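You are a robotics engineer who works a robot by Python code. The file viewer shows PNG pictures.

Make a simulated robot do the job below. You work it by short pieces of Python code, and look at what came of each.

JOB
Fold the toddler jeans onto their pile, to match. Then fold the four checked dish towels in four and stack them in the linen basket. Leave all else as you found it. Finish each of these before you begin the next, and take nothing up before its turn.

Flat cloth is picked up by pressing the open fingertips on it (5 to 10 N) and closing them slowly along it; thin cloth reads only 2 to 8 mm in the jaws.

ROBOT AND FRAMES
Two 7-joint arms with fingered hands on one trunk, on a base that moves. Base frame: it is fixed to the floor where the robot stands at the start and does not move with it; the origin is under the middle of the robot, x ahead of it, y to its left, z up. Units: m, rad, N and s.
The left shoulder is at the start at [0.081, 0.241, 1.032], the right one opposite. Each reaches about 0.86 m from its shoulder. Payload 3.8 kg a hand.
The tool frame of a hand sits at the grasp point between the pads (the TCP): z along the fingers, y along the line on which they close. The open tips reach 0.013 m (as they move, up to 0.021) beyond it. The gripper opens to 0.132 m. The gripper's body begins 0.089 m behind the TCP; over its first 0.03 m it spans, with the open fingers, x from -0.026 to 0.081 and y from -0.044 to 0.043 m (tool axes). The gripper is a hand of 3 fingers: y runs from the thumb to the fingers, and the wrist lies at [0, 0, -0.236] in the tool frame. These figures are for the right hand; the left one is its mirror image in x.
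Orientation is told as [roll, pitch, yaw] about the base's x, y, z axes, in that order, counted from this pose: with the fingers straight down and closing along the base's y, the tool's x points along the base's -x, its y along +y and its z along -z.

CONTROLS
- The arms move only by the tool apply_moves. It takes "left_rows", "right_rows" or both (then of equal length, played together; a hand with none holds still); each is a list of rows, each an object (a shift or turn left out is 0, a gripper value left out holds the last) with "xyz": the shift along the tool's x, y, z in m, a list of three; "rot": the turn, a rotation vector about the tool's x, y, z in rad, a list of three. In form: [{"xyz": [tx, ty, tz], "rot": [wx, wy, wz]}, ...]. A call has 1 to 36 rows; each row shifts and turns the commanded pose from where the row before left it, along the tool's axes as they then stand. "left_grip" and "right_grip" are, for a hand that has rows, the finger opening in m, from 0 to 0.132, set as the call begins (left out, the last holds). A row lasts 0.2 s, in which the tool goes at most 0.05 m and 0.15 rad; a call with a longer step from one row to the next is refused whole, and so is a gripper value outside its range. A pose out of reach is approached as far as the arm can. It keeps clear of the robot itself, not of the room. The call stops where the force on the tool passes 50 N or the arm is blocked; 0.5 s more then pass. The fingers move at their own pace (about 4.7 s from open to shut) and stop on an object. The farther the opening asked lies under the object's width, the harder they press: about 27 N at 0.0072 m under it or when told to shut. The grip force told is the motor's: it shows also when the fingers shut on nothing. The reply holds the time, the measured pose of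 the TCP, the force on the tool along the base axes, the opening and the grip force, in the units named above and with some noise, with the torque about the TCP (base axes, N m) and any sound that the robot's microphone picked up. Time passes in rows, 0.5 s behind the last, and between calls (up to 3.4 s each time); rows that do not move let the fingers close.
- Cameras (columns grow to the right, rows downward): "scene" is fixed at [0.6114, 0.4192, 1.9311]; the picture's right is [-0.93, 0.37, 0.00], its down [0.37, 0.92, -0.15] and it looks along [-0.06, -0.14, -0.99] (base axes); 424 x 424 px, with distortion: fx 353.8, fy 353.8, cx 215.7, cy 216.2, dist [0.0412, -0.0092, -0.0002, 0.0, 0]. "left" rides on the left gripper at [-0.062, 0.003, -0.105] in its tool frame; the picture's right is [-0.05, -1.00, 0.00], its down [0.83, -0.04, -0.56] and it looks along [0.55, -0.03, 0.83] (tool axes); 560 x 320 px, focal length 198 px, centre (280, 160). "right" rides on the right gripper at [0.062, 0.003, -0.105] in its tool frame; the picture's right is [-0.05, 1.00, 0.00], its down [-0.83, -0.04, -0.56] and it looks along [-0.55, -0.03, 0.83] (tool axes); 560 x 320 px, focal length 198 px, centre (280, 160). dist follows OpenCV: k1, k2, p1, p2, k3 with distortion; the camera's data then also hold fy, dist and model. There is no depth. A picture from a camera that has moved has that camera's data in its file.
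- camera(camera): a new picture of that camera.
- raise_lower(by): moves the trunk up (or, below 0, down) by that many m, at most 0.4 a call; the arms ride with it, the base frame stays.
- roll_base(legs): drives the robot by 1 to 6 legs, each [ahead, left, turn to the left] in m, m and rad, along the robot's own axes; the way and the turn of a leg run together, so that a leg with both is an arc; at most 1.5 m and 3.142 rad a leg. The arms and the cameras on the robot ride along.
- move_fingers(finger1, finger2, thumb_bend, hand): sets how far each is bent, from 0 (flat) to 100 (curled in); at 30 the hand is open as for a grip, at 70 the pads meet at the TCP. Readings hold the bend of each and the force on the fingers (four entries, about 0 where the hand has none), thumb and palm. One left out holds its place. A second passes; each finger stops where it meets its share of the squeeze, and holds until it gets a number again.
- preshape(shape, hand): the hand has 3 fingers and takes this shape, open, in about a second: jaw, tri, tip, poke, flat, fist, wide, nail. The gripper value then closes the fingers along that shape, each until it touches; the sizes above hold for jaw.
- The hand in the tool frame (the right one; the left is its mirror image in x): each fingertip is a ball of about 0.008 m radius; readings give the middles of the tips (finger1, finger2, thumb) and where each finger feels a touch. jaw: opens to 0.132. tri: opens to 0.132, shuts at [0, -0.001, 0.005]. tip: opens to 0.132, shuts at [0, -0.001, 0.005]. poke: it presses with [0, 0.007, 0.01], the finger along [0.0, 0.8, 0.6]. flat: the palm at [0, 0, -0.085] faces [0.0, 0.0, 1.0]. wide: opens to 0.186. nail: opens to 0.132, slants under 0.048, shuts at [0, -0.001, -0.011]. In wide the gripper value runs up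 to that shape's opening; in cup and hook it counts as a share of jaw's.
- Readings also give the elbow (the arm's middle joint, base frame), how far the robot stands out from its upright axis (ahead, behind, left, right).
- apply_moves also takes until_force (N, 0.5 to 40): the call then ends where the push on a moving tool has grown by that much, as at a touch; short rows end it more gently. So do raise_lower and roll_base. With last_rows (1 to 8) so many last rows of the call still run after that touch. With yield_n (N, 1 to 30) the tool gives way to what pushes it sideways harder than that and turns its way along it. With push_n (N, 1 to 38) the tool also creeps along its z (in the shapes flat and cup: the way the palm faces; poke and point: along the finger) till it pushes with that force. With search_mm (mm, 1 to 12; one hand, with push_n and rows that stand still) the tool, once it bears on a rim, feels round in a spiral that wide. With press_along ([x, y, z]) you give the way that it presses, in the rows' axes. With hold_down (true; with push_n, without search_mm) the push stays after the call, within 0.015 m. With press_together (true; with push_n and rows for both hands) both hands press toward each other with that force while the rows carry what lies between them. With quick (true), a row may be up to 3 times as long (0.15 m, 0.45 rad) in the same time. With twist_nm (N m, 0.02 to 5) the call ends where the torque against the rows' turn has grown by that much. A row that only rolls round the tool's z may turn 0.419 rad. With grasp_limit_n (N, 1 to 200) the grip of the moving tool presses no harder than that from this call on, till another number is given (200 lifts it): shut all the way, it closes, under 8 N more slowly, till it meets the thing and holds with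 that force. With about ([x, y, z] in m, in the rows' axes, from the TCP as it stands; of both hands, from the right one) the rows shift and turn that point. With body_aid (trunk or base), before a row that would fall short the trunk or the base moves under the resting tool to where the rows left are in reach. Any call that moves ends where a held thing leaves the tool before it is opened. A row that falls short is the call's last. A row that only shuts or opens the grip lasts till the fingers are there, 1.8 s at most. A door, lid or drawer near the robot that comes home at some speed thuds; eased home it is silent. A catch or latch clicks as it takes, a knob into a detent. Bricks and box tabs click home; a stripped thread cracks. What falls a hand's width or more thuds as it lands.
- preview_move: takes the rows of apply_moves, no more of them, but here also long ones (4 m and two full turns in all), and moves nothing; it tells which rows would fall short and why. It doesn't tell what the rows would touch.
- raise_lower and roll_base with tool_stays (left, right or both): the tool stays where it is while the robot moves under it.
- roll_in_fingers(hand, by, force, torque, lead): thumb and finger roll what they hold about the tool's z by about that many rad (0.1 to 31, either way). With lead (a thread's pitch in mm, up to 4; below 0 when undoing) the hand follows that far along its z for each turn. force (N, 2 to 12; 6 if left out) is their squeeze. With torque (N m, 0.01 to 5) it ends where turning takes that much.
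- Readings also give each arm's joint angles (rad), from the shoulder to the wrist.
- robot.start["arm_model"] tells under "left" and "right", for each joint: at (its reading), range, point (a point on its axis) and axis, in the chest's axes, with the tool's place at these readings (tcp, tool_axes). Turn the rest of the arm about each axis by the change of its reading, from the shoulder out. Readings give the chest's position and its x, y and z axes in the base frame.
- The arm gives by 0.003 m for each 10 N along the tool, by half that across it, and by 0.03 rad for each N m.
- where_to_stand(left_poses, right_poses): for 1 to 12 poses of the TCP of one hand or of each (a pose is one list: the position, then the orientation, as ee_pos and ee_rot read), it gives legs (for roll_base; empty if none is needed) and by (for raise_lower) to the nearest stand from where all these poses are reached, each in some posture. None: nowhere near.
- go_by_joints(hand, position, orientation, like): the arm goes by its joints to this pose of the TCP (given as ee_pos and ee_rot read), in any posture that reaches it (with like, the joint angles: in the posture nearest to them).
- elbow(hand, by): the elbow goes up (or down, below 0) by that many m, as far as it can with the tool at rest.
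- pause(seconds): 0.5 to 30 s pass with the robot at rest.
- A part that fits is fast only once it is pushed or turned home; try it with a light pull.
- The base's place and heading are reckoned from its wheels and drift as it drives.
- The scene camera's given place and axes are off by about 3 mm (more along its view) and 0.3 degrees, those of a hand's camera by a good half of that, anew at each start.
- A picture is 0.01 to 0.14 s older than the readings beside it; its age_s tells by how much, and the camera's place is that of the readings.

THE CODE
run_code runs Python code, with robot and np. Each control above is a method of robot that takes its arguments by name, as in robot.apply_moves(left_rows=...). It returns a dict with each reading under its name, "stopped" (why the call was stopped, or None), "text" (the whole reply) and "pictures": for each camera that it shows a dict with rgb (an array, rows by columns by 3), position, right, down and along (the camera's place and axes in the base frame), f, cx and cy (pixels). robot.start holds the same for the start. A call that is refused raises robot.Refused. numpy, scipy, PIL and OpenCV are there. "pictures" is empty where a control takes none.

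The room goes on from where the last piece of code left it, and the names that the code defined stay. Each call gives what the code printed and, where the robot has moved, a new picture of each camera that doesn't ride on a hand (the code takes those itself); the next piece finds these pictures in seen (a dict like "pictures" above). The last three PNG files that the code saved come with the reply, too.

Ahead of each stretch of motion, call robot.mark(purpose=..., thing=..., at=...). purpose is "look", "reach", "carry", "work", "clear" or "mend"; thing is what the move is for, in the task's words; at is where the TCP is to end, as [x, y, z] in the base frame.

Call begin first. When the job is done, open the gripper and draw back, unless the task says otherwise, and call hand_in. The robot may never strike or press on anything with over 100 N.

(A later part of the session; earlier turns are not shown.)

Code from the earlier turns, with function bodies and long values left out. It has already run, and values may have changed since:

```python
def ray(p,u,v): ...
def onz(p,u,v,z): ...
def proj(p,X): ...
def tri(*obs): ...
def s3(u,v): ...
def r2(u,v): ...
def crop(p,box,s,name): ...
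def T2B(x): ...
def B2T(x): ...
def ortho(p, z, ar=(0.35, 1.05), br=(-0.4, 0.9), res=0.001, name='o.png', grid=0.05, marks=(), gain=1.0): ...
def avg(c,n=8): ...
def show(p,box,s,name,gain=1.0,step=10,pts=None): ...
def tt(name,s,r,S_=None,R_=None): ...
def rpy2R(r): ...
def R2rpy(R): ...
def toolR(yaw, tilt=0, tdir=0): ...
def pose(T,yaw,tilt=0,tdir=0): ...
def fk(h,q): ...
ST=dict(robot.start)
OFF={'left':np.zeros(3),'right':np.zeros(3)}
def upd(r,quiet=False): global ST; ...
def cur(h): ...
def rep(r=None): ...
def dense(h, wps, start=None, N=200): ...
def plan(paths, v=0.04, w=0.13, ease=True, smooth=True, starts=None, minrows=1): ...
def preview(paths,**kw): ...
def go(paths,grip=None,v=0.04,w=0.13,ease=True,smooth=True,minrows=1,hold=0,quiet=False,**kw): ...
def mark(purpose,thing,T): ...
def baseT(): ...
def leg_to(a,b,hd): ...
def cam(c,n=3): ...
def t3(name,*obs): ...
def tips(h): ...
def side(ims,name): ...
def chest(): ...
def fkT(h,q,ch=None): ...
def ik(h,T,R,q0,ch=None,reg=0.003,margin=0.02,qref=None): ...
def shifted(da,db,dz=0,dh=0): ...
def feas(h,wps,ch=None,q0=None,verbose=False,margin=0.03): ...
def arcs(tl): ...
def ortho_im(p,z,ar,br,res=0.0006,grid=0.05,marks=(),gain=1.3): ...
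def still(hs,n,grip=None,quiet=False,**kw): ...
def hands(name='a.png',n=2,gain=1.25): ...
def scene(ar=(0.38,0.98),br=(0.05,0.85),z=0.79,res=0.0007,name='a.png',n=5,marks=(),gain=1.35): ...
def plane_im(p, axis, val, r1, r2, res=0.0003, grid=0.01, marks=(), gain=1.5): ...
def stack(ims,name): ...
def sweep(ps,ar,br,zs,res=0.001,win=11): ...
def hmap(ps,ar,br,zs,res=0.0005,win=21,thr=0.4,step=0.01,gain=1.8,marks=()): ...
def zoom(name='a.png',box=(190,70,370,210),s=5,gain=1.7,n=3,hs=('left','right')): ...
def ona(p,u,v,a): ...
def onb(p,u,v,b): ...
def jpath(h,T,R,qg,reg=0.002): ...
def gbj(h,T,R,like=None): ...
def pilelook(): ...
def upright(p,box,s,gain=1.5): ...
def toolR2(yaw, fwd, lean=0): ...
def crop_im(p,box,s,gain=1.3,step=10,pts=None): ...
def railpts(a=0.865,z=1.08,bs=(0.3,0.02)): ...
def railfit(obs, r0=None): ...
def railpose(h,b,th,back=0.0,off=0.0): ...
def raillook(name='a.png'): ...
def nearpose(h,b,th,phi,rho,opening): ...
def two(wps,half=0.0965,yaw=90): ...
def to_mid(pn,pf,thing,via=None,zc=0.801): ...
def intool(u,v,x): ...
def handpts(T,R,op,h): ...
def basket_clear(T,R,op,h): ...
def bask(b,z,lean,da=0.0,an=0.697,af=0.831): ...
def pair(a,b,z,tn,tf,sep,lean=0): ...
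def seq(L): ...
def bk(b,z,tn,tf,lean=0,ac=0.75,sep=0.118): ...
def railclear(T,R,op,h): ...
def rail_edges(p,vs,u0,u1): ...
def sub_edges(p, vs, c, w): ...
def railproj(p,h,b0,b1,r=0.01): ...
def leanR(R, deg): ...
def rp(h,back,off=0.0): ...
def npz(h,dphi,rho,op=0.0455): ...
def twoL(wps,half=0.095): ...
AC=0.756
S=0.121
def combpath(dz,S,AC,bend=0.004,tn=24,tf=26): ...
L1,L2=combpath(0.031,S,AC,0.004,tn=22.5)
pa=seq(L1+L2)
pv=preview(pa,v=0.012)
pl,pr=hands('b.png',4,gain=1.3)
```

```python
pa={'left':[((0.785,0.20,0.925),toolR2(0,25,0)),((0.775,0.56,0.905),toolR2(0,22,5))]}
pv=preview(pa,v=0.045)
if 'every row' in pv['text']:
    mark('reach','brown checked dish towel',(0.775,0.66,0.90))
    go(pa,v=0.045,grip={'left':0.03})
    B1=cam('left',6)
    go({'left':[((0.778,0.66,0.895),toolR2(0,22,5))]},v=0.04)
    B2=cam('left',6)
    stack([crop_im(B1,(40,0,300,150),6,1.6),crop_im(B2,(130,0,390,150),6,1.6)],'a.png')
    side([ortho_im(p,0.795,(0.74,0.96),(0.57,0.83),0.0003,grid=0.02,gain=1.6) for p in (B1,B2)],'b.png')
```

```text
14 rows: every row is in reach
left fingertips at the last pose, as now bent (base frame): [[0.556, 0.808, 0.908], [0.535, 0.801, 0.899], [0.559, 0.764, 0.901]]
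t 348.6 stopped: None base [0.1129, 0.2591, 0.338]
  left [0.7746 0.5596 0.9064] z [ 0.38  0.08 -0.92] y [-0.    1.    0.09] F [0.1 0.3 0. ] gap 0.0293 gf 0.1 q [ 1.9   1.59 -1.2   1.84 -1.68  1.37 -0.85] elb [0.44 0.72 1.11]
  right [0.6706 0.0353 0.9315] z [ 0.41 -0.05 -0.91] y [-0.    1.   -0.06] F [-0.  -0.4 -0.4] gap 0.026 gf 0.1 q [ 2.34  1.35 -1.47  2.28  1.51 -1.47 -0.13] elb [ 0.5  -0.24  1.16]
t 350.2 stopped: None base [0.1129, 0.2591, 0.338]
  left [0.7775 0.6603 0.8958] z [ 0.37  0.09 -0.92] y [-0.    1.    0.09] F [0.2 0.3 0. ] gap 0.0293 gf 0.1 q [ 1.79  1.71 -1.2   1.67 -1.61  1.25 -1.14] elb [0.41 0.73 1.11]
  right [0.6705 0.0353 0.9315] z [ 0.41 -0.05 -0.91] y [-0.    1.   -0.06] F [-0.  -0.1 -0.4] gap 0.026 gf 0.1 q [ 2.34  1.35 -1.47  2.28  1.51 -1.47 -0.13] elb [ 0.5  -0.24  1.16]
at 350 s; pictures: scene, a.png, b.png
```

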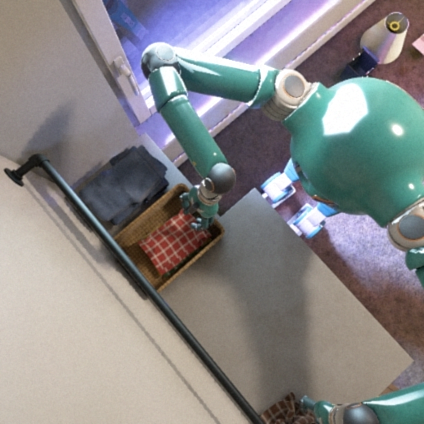

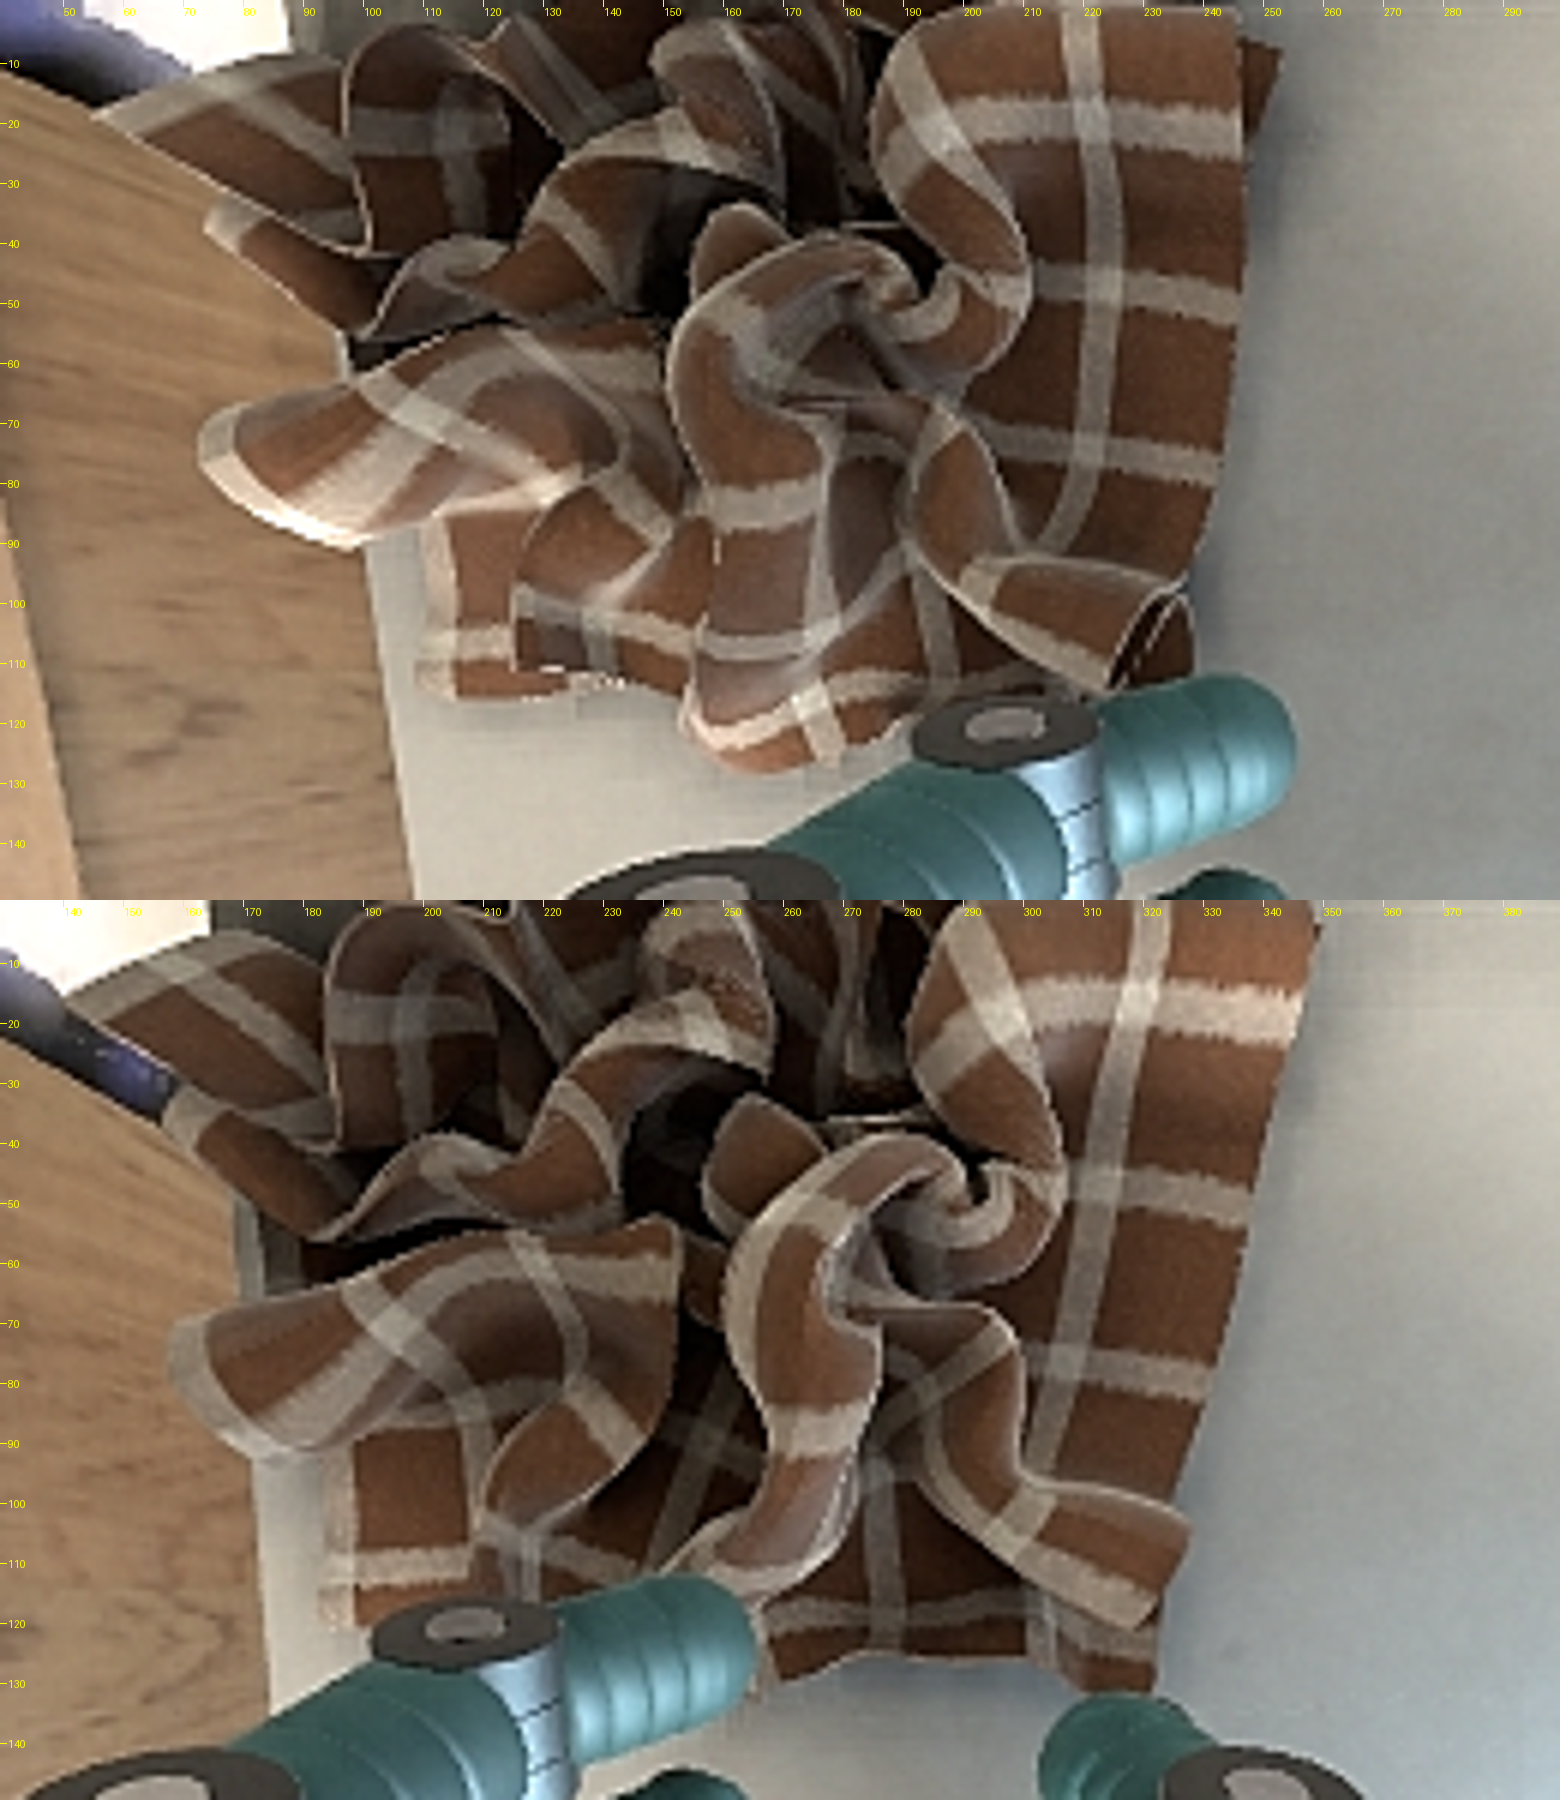

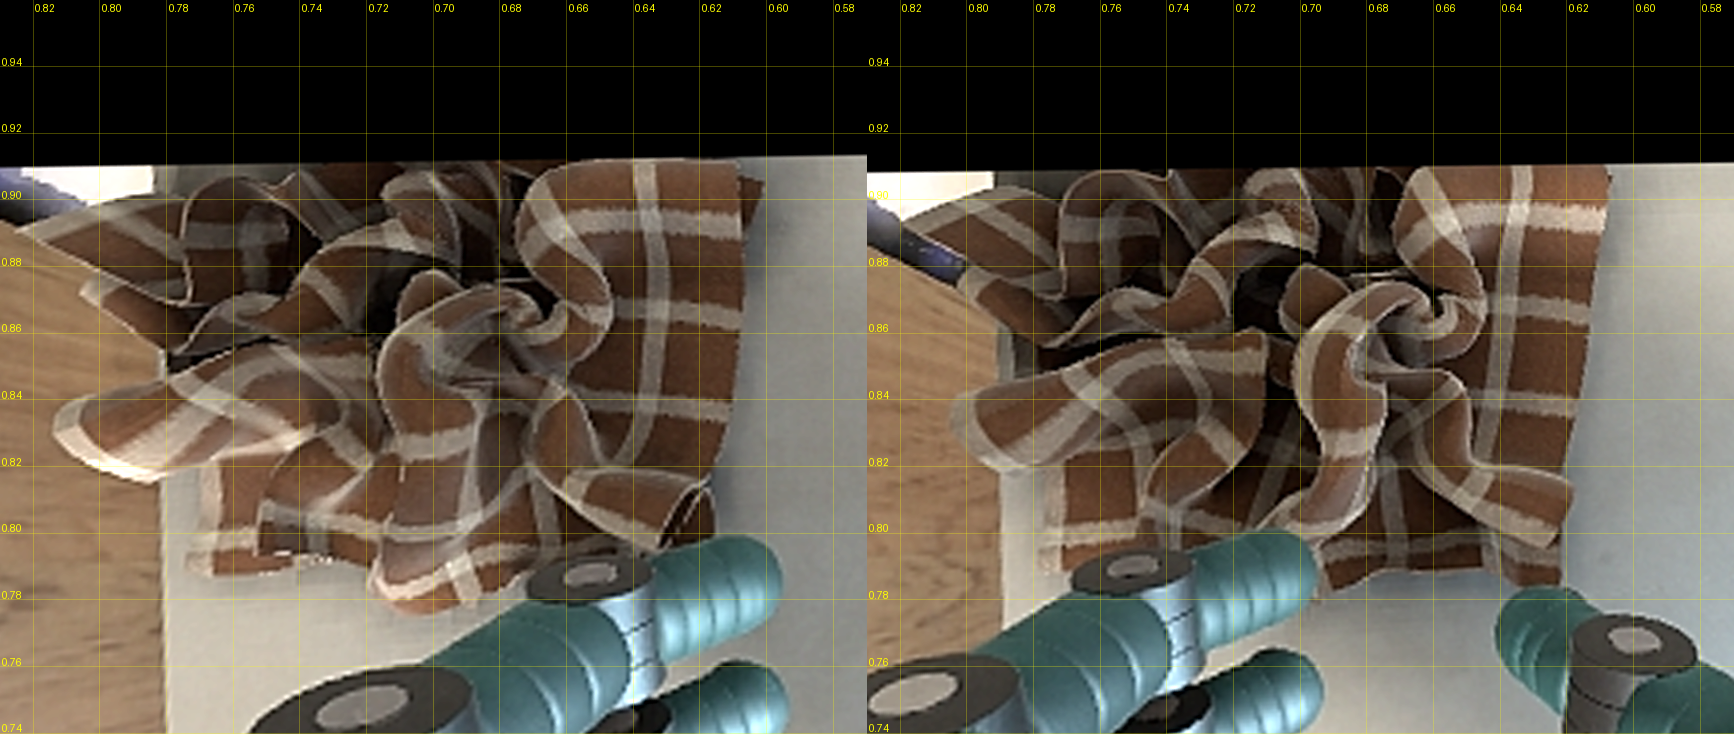

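```python
print('NR',B2T(onz(B2,322,131,0.783)),'NL',B2T(onz(B1,110,116,0.783)),B2T(onz(B2,184,121,0.783)))
mark('reach','brown checked dish towel',(0.7775,0.66,0.896))
upd(robot.roll_base(legs=[leg_to(0.18,0.49,0)],tool_stays='left'))
print(baseT())
B3=cam('left',6);Rr=cam('right',3)
side([ortho_im(p,0.783,(0.74,0.96),(0.57,0.83),0.0003,grid=0.02,gain=1.6) for p in (B2,B3)],'a.png')
hands('b.png')
```

```text
NR [0.7848 0.6201 0.783 ] NL [0.7867 0.7849 0.783 ] [0.7877 0.7842 0.783 ]
t 356.2 stopped: None base [0.0187, 0.5077, 0.33]
  left [0.7793 0.6523 0.8955] z [ 0.37  0.09 -0.93] y [-0.    1.    0.09] F [-0.1  0.3 -0.2] gap 0.0293 gf 0.1 q [ 2.    1.14 -1.22  1.82 -1.81  1.55 -0.45] elb [0.54 0.89 1.09]
  right [0.6617 0.3056 0.9318] z [ 0.41 -0.05 -0.91] y [-0.    1.   -0.06] F [ 0.1 -0.  -0.2] gap 0.026 gf 0.1 q [ 2.33  1.35 -1.47  2.28  1.5  -1.47 -0.13] elb [0.49 0.03 1.17]
(np.float64(0.1829721493816057), np.float64(0.47395165634342434), np.float64(-0.0016125578789226158))
at 356 s; pictures: scene, a.png, b.png
```

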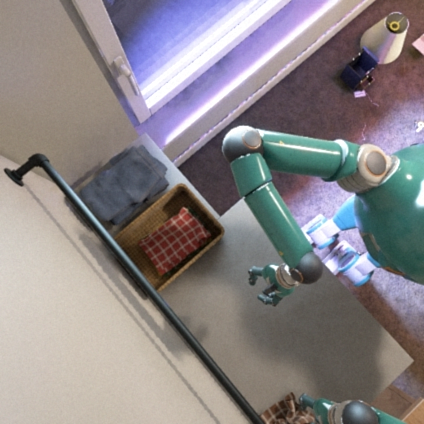

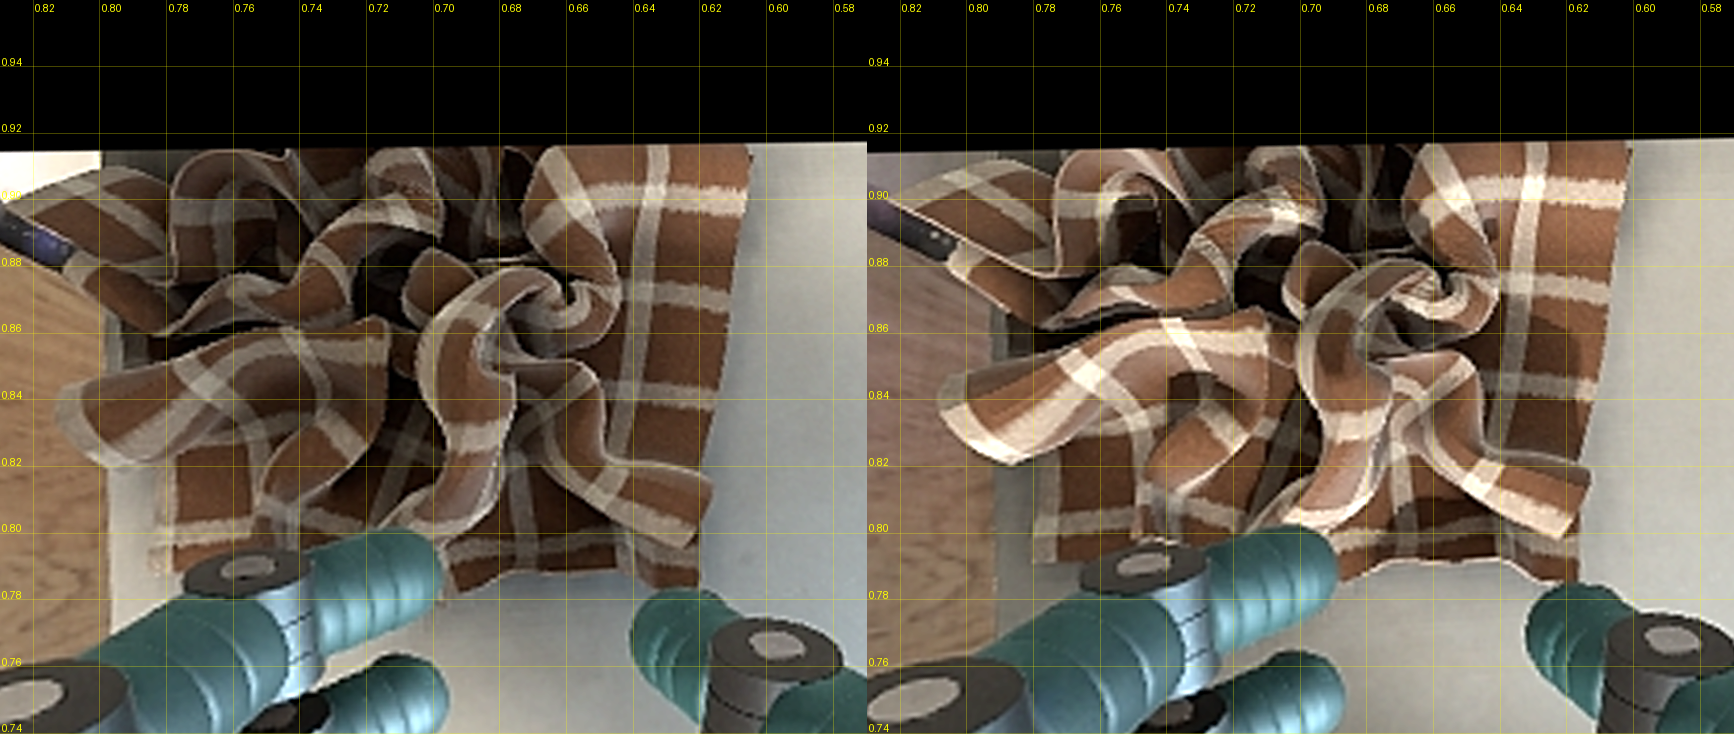

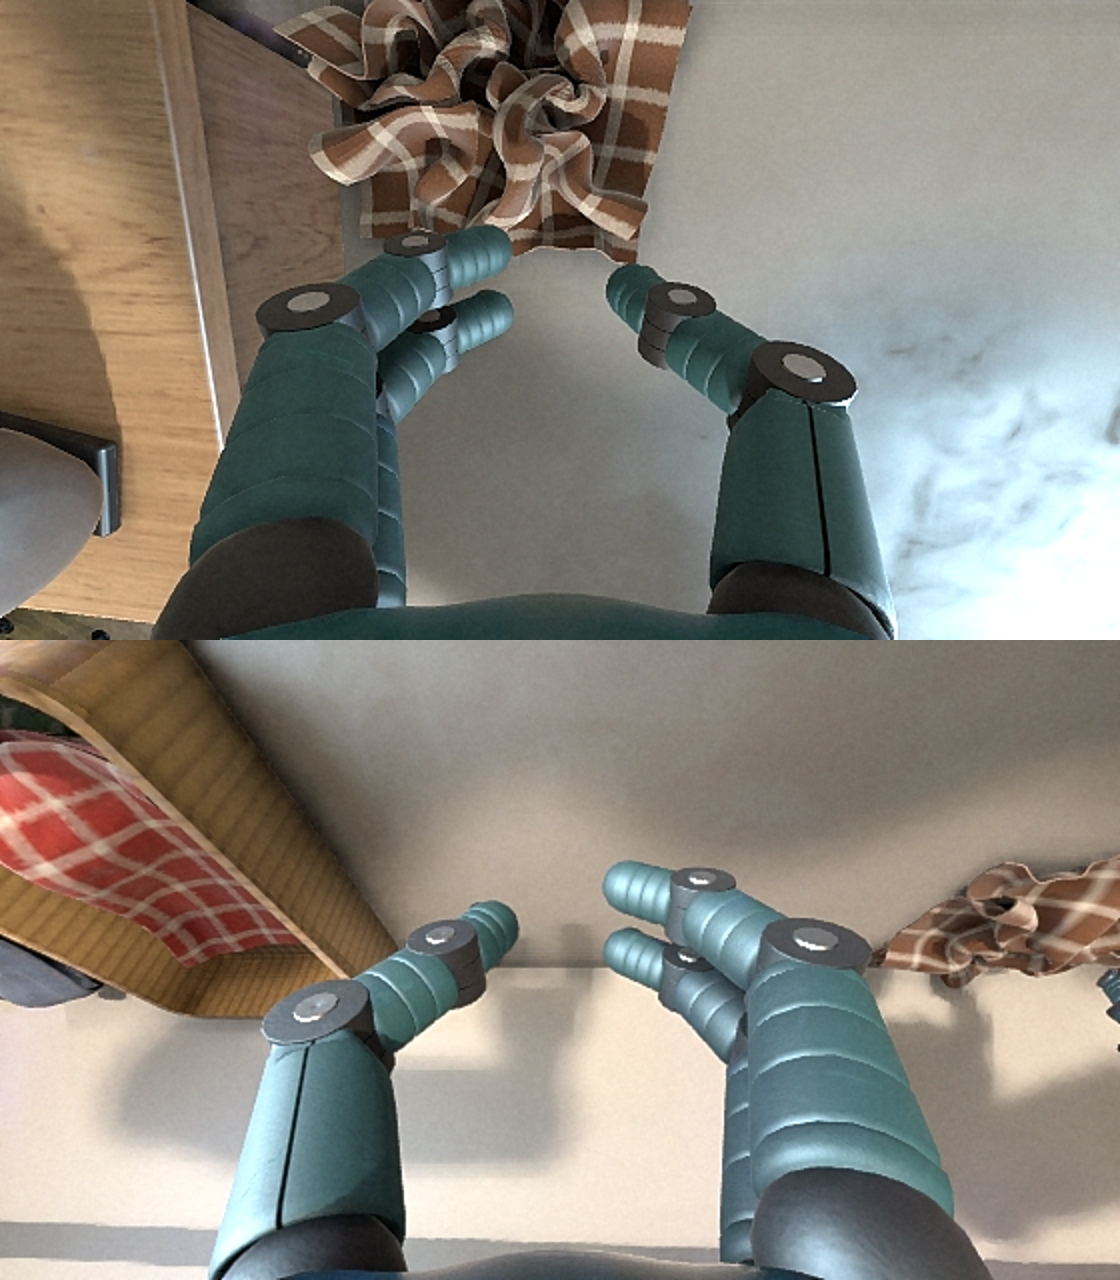

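```python
for h in OFF: OFF[h]=OFF[h]+np.array([-0.002,0.005,0])
def attip(p,R,off): return (np.array(p)-B2T(R@np.array(off)),R)
RLf=toolR2(0,8,-18);RRt=toolR(90,20)
oF=(0.012,0.010,0.005)
tl=attip((0.799,0.773,0.791),RLf,oF);tr=attip((0.792,0.633,0.791),RRt,oF);print(tl[0],tr[0])
up=np.array([-0.012,0,0.035])
pa={'left':[((0.775,0.72,0.88),toolR2(0,16,-6)),(tl[0]+up,RLf)],'right':[((0.70,0.50,0.89),toolR(55,22)),(tr[0]+up,RRt)]}
pv=preview({'left':pa['left']+[tl],'right':pa['right']+[tr]},v=0.035)
if 'every row' in pv['text']:
    mark('reach','brown checked dish towel',tr[0])
    go(pa,v=0.035,grip={'left':0.004,'right':0.004})
    pl,pr=hands('b.png',4,gain=1.5)
    side([ortho_im(p,0.783,(0.74,0.96),(0.57,0.83),0.0003,grid=0.02,gain=1.6,marks=[(0.799,0.773),(0.792,0.633),(0.792,0.657)]) for p in (pl,pr)],'a.png')
```

```text
[0.8102 0.7655 0.8004] [0.7997 0.645  0.7991]
15 rows: every row is in reach
left fingertips at the last pose, as now bent (base frame): [[0.526, 1.009, 0.79], [0.504, 1.001, 0.787], [0.529, 0.963, 0.804]]
right fingertips at the last pose, as now bent (base frame): [[0.537, 0.849, 0.787], [0.529, 0.872, 0.787], [0.571, 0.873, 0.802]]
t 359.5 stopped: None base [0.0187, 0.5077, 0.33]
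  left [0.7979 0.7656 0.8356] z [ 0.14 -0.31 -0.94] y [ 0.    0.95 -0.31] F [-0.2  0.5  0. ] gap 0.0039 gf 0.0 q [ 1.7   1.33 -1.08  1.42 -1.34  1.32 -1.08] elb [0.49 0.95 1.05]
  right [0.7866 0.6452 0.8332] z [ 0.34  0.   -0.94] y [-0.94 -0.01 -0.34] F [-0.3 -0.2 -0.3] gap 0.0046 gf 0.1 q [ 2.26  0.15 -1.52  0.87  1.48 -1.34 -1.91] elb [0.57 0.38 1.08]
at 359 s; pictures: scene, b.png, a.png
```

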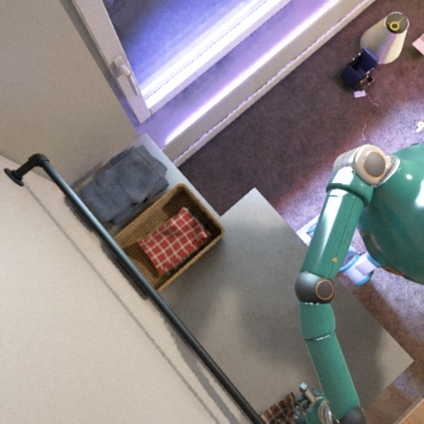

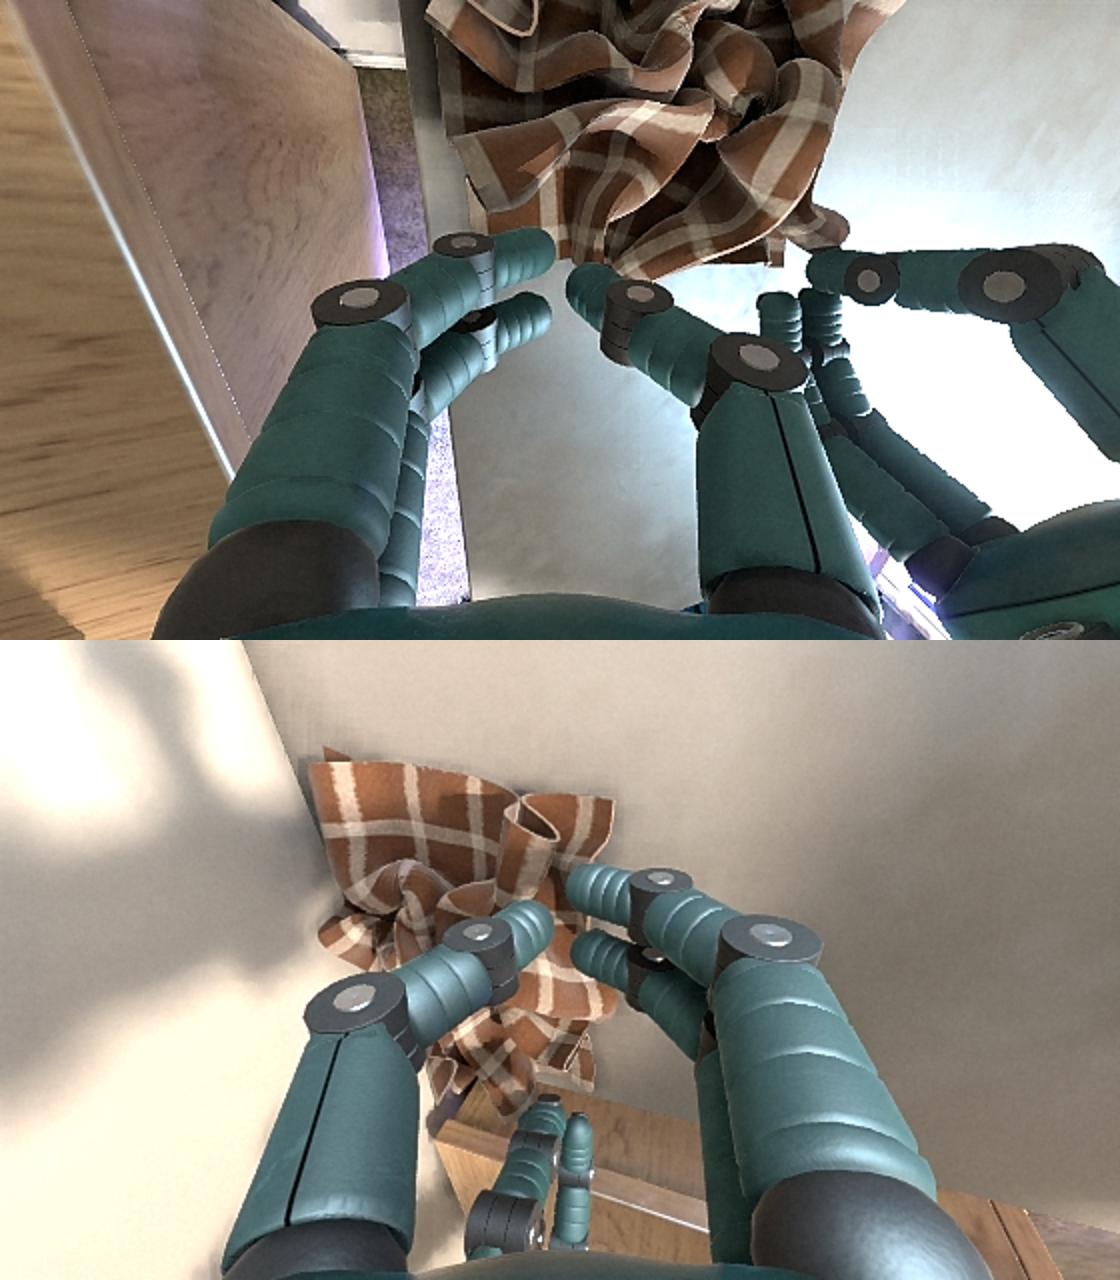

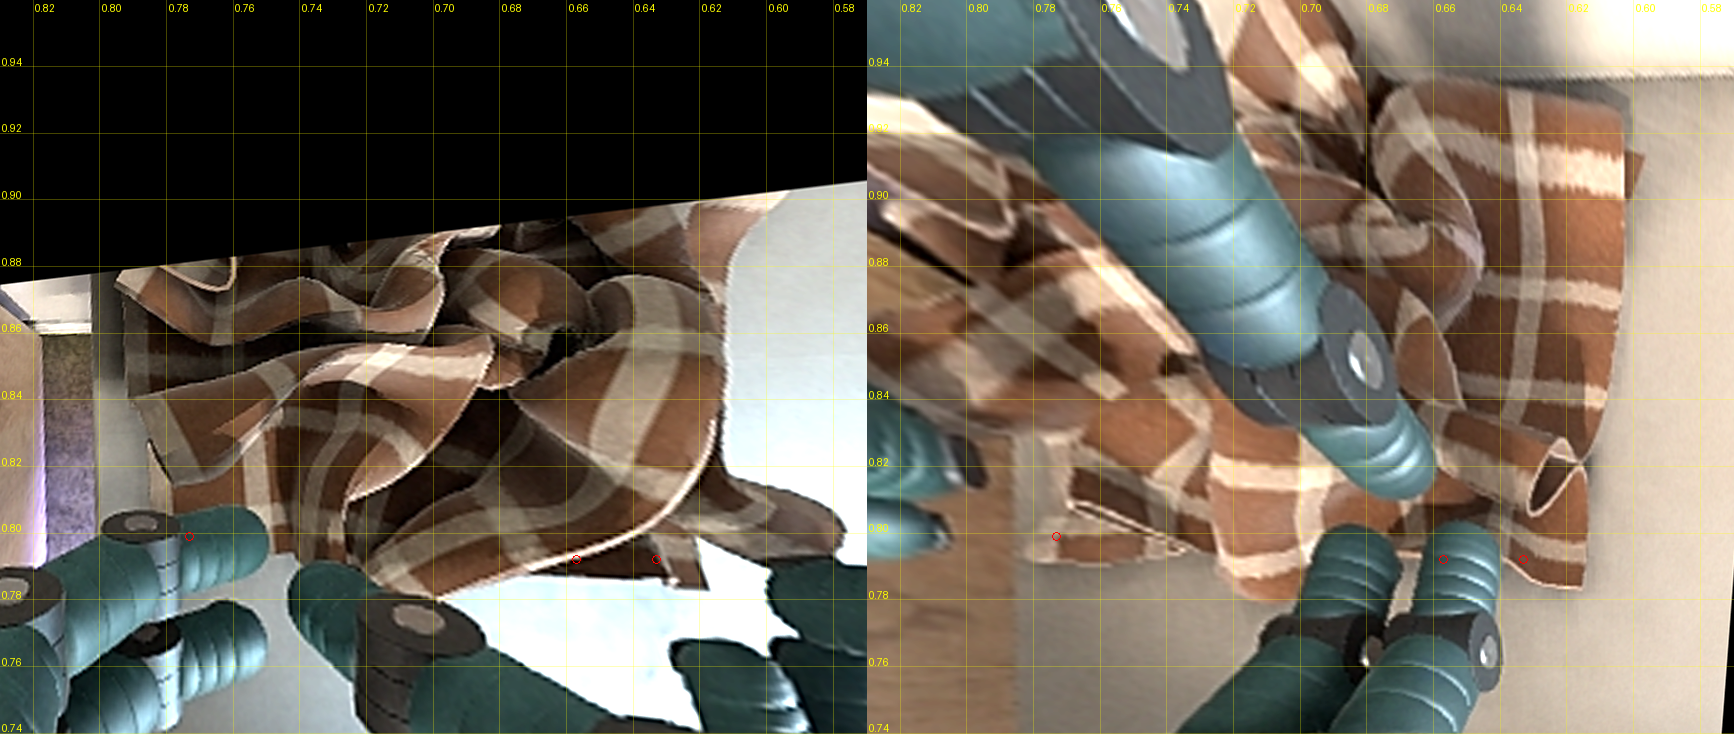

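```python
tl=attip((0.803,0.774,0.794),RLf,oF);tr=attip((0.7955,0.628,0.793),RRt,oF)
mark('reach','brown checked dish towel',tr[0])
go({'left':[(tl[0]+[-0.006,0,0.01],RLf),tl],'right':[(tr[0]+[-0.008,0,0.008],RRt),tr]},v=0.012,quiet=True)
still(['left','right'],4,push_n=4)
print(tips('left'),tips('right'));print({k:v for k,v in ST.items() if 'touch' in k or 'finger' in k and 'force' in k})
pl,pr=hands('b.png',3,gain=1.5)
```

```text
t 362.1 stopped: None base [0.0187, 0.5077, 0.33]
  left [0.8145 0.7657 0.8009] z [ 0.14 -0.3  -0.94] y [-0.    0.95 -0.31] F [-0.2  0.7  3.8] gap 0.0036 gf 0.0 q [ 1.66  1.26 -1.09  1.33 -1.37  1.27 -1.12] elb [0.5  0.94 1.03]
  right [0.805  0.6396 0.7976] z [ 0.34 -0.   -0.94] y [-0.94  0.01 -0.34] F [-0.3  0.   2.5] gap 0.0043 gf 0.0 q [ 2.19  0.1  -1.54  0.75  1.44 -1.28 -1.97] elb [0.57 0.39 1.06]
[[0.8266 0.7731 0.7952]
 [0.8026 0.7708 0.792 ]
 [0.8152 0.7535 0.8009]] [[0.7983 0.6281 0.7896]
 [0.7983 0.6523 0.7905]
 [0.8169 0.6389 0.7978]]
{'left_finger_force': 0.0, 'left_finger forces': [0.1, 0.0, 0.0, 0.0, 0.0, 0.0], 'right_finger_force': 0.0, 'right_finger forces': [0.0, 0.0, 0.0, 0.0, 0.0, 0.0], 'right_touch': [None, None, [-0.0005, -0.0116, 0.0055]], 'left_touch': [None, None, [0.0003, -0.0129, 0.0042]]}
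at 362 s; pictures: scene, b.png
```

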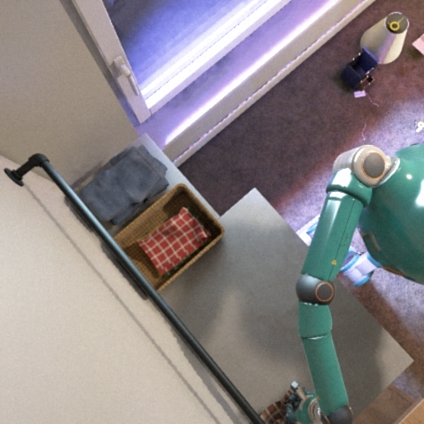

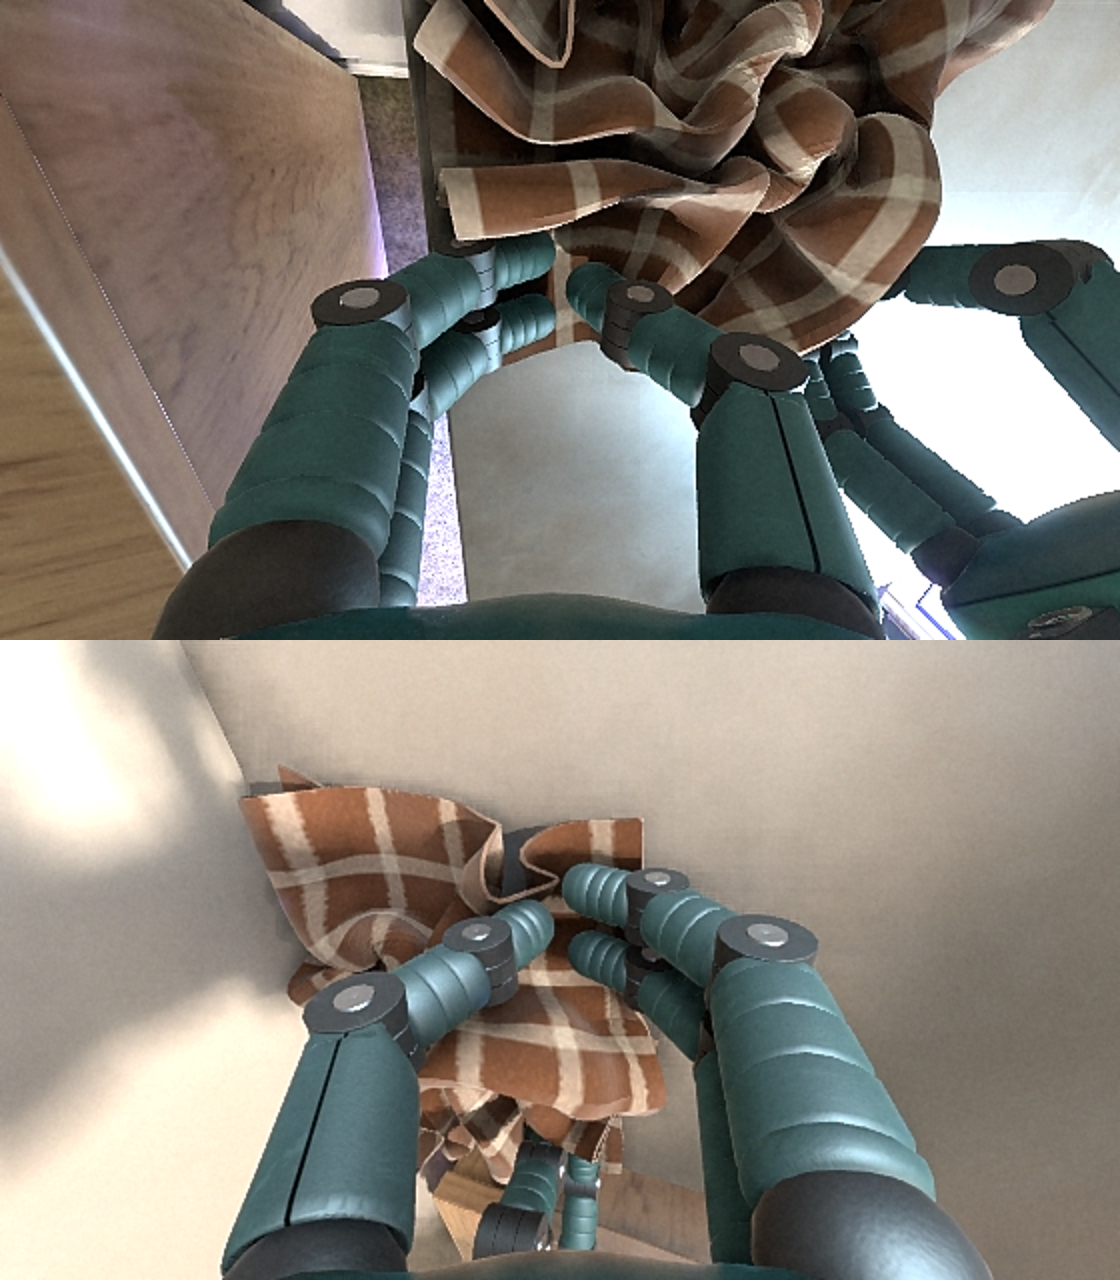

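```python
zl=cur('left')[0][2];zr=cur('right')[0][2]
pa={'left':[((0.76,0.735,zl),RLf),((0.64,0.655,zl),RLf)],'right':[((0.75,0.575,zr),RRt),((0.63,0.44,zr),RRt)]}
mark('work','brown checked dish towel',(0.63,0.44,zr))
go(pa,v=0.013,push_n=4)
pl,pr=hands('b.png',3,gain=1.4);ps=scene(ar=(0.5,0.95),br=(0.3,0.8),res=0.0005,name='a.png',gain=1.6,n=8)
```

```text
t 367.2 stopped: None base [0.0187, 0.5077, 0.33]
  left [0.6397 0.6552 0.8005] z [ 0.14 -0.31 -0.94] y [ 0.    0.95 -0.31] F [0.8 0.7 2.2] gap 0.0039 gf 0.1 q [ 1.57  1.45 -1.07  2.19 -1.58  1.14 -0.43] elb [0.46 0.98 1.05]
  right [0.6341 0.4417 0.7972] z [ 0.35  0.   -0.94] y [-0.94  0.   -0.35] F [ 1.9  2.6 12. ] gap 0.0039 gf 0.0 q [ 2.13  0.86 -1.58  2.18  1.22 -1.39 -1.29] elb [0.58 0.15 1.1 ]
at 367 s; pictures: scene, b.png, a.png
```

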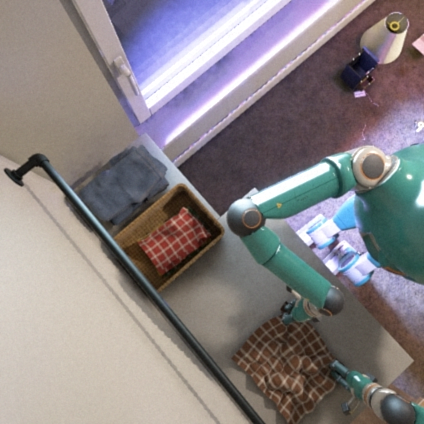

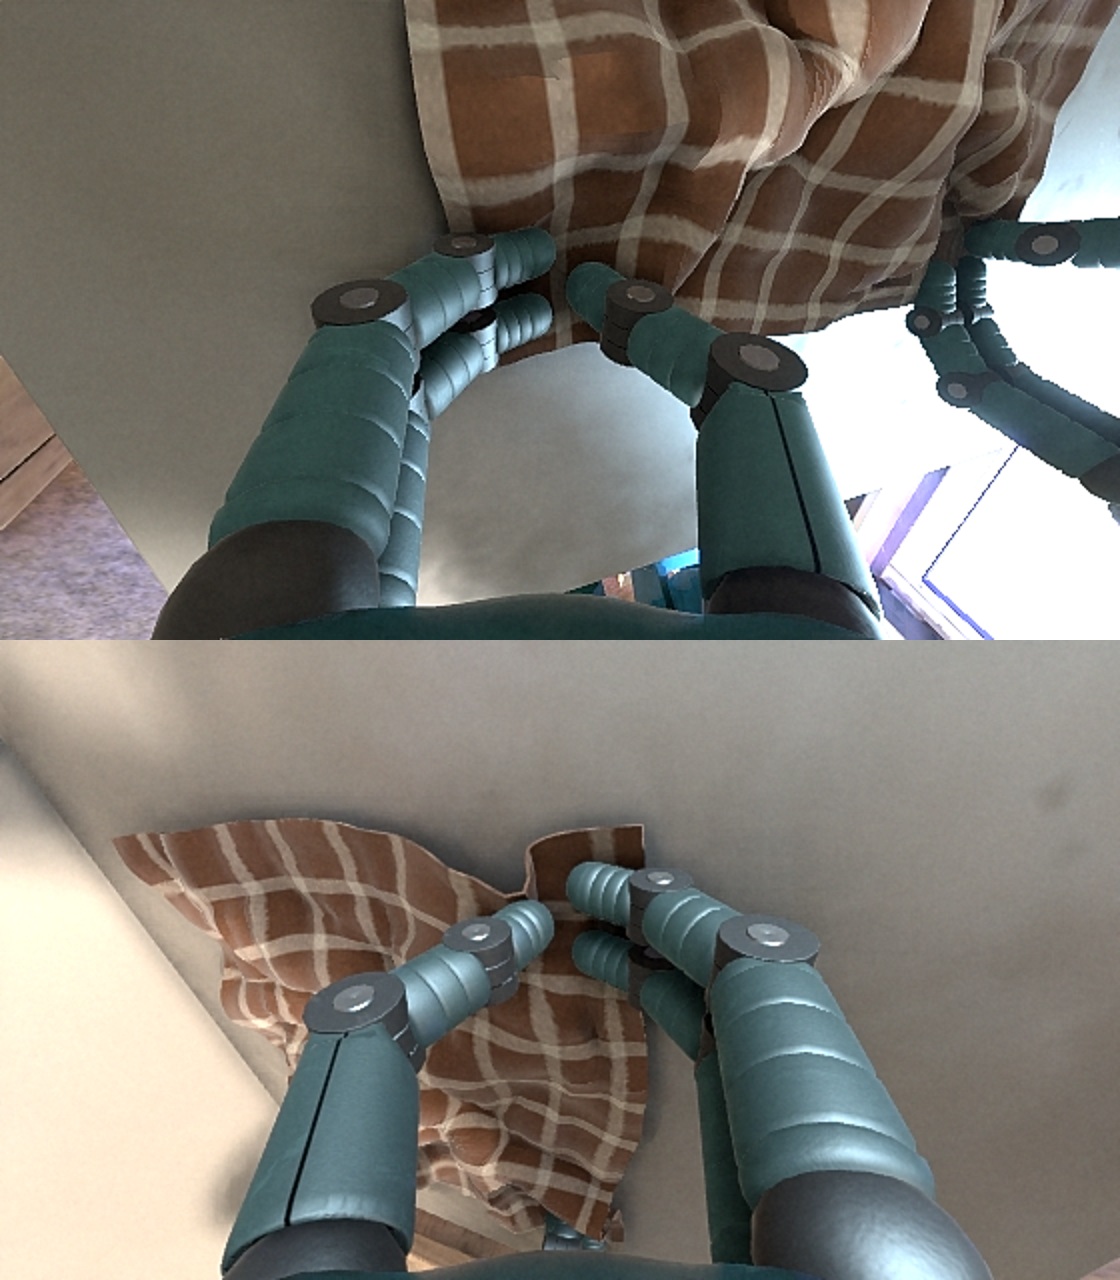

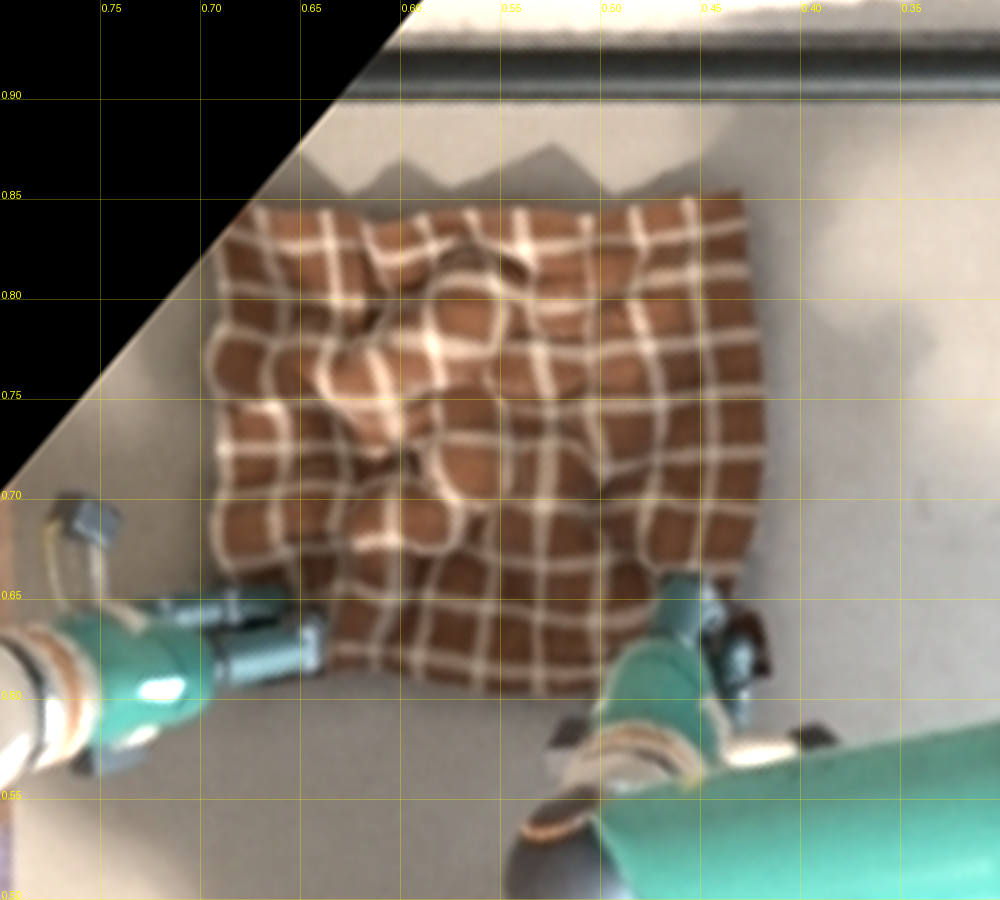

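```python
pl,pr=cam('left',5),cam('right',5)
stack([crop_im(pl,(190,0,560,200),4,1.7),crop_im(pr,(40,70,340,320),4,1.5)],'b.png')
ps=avg('scene',16);ortho_im(ps,0.795,(0.58,0.88),(0.39,0.73),0.0003,grid=0,gain=1.8).save('a.png')
```

```text
at 367 s; pictures: b.png, a.png
```

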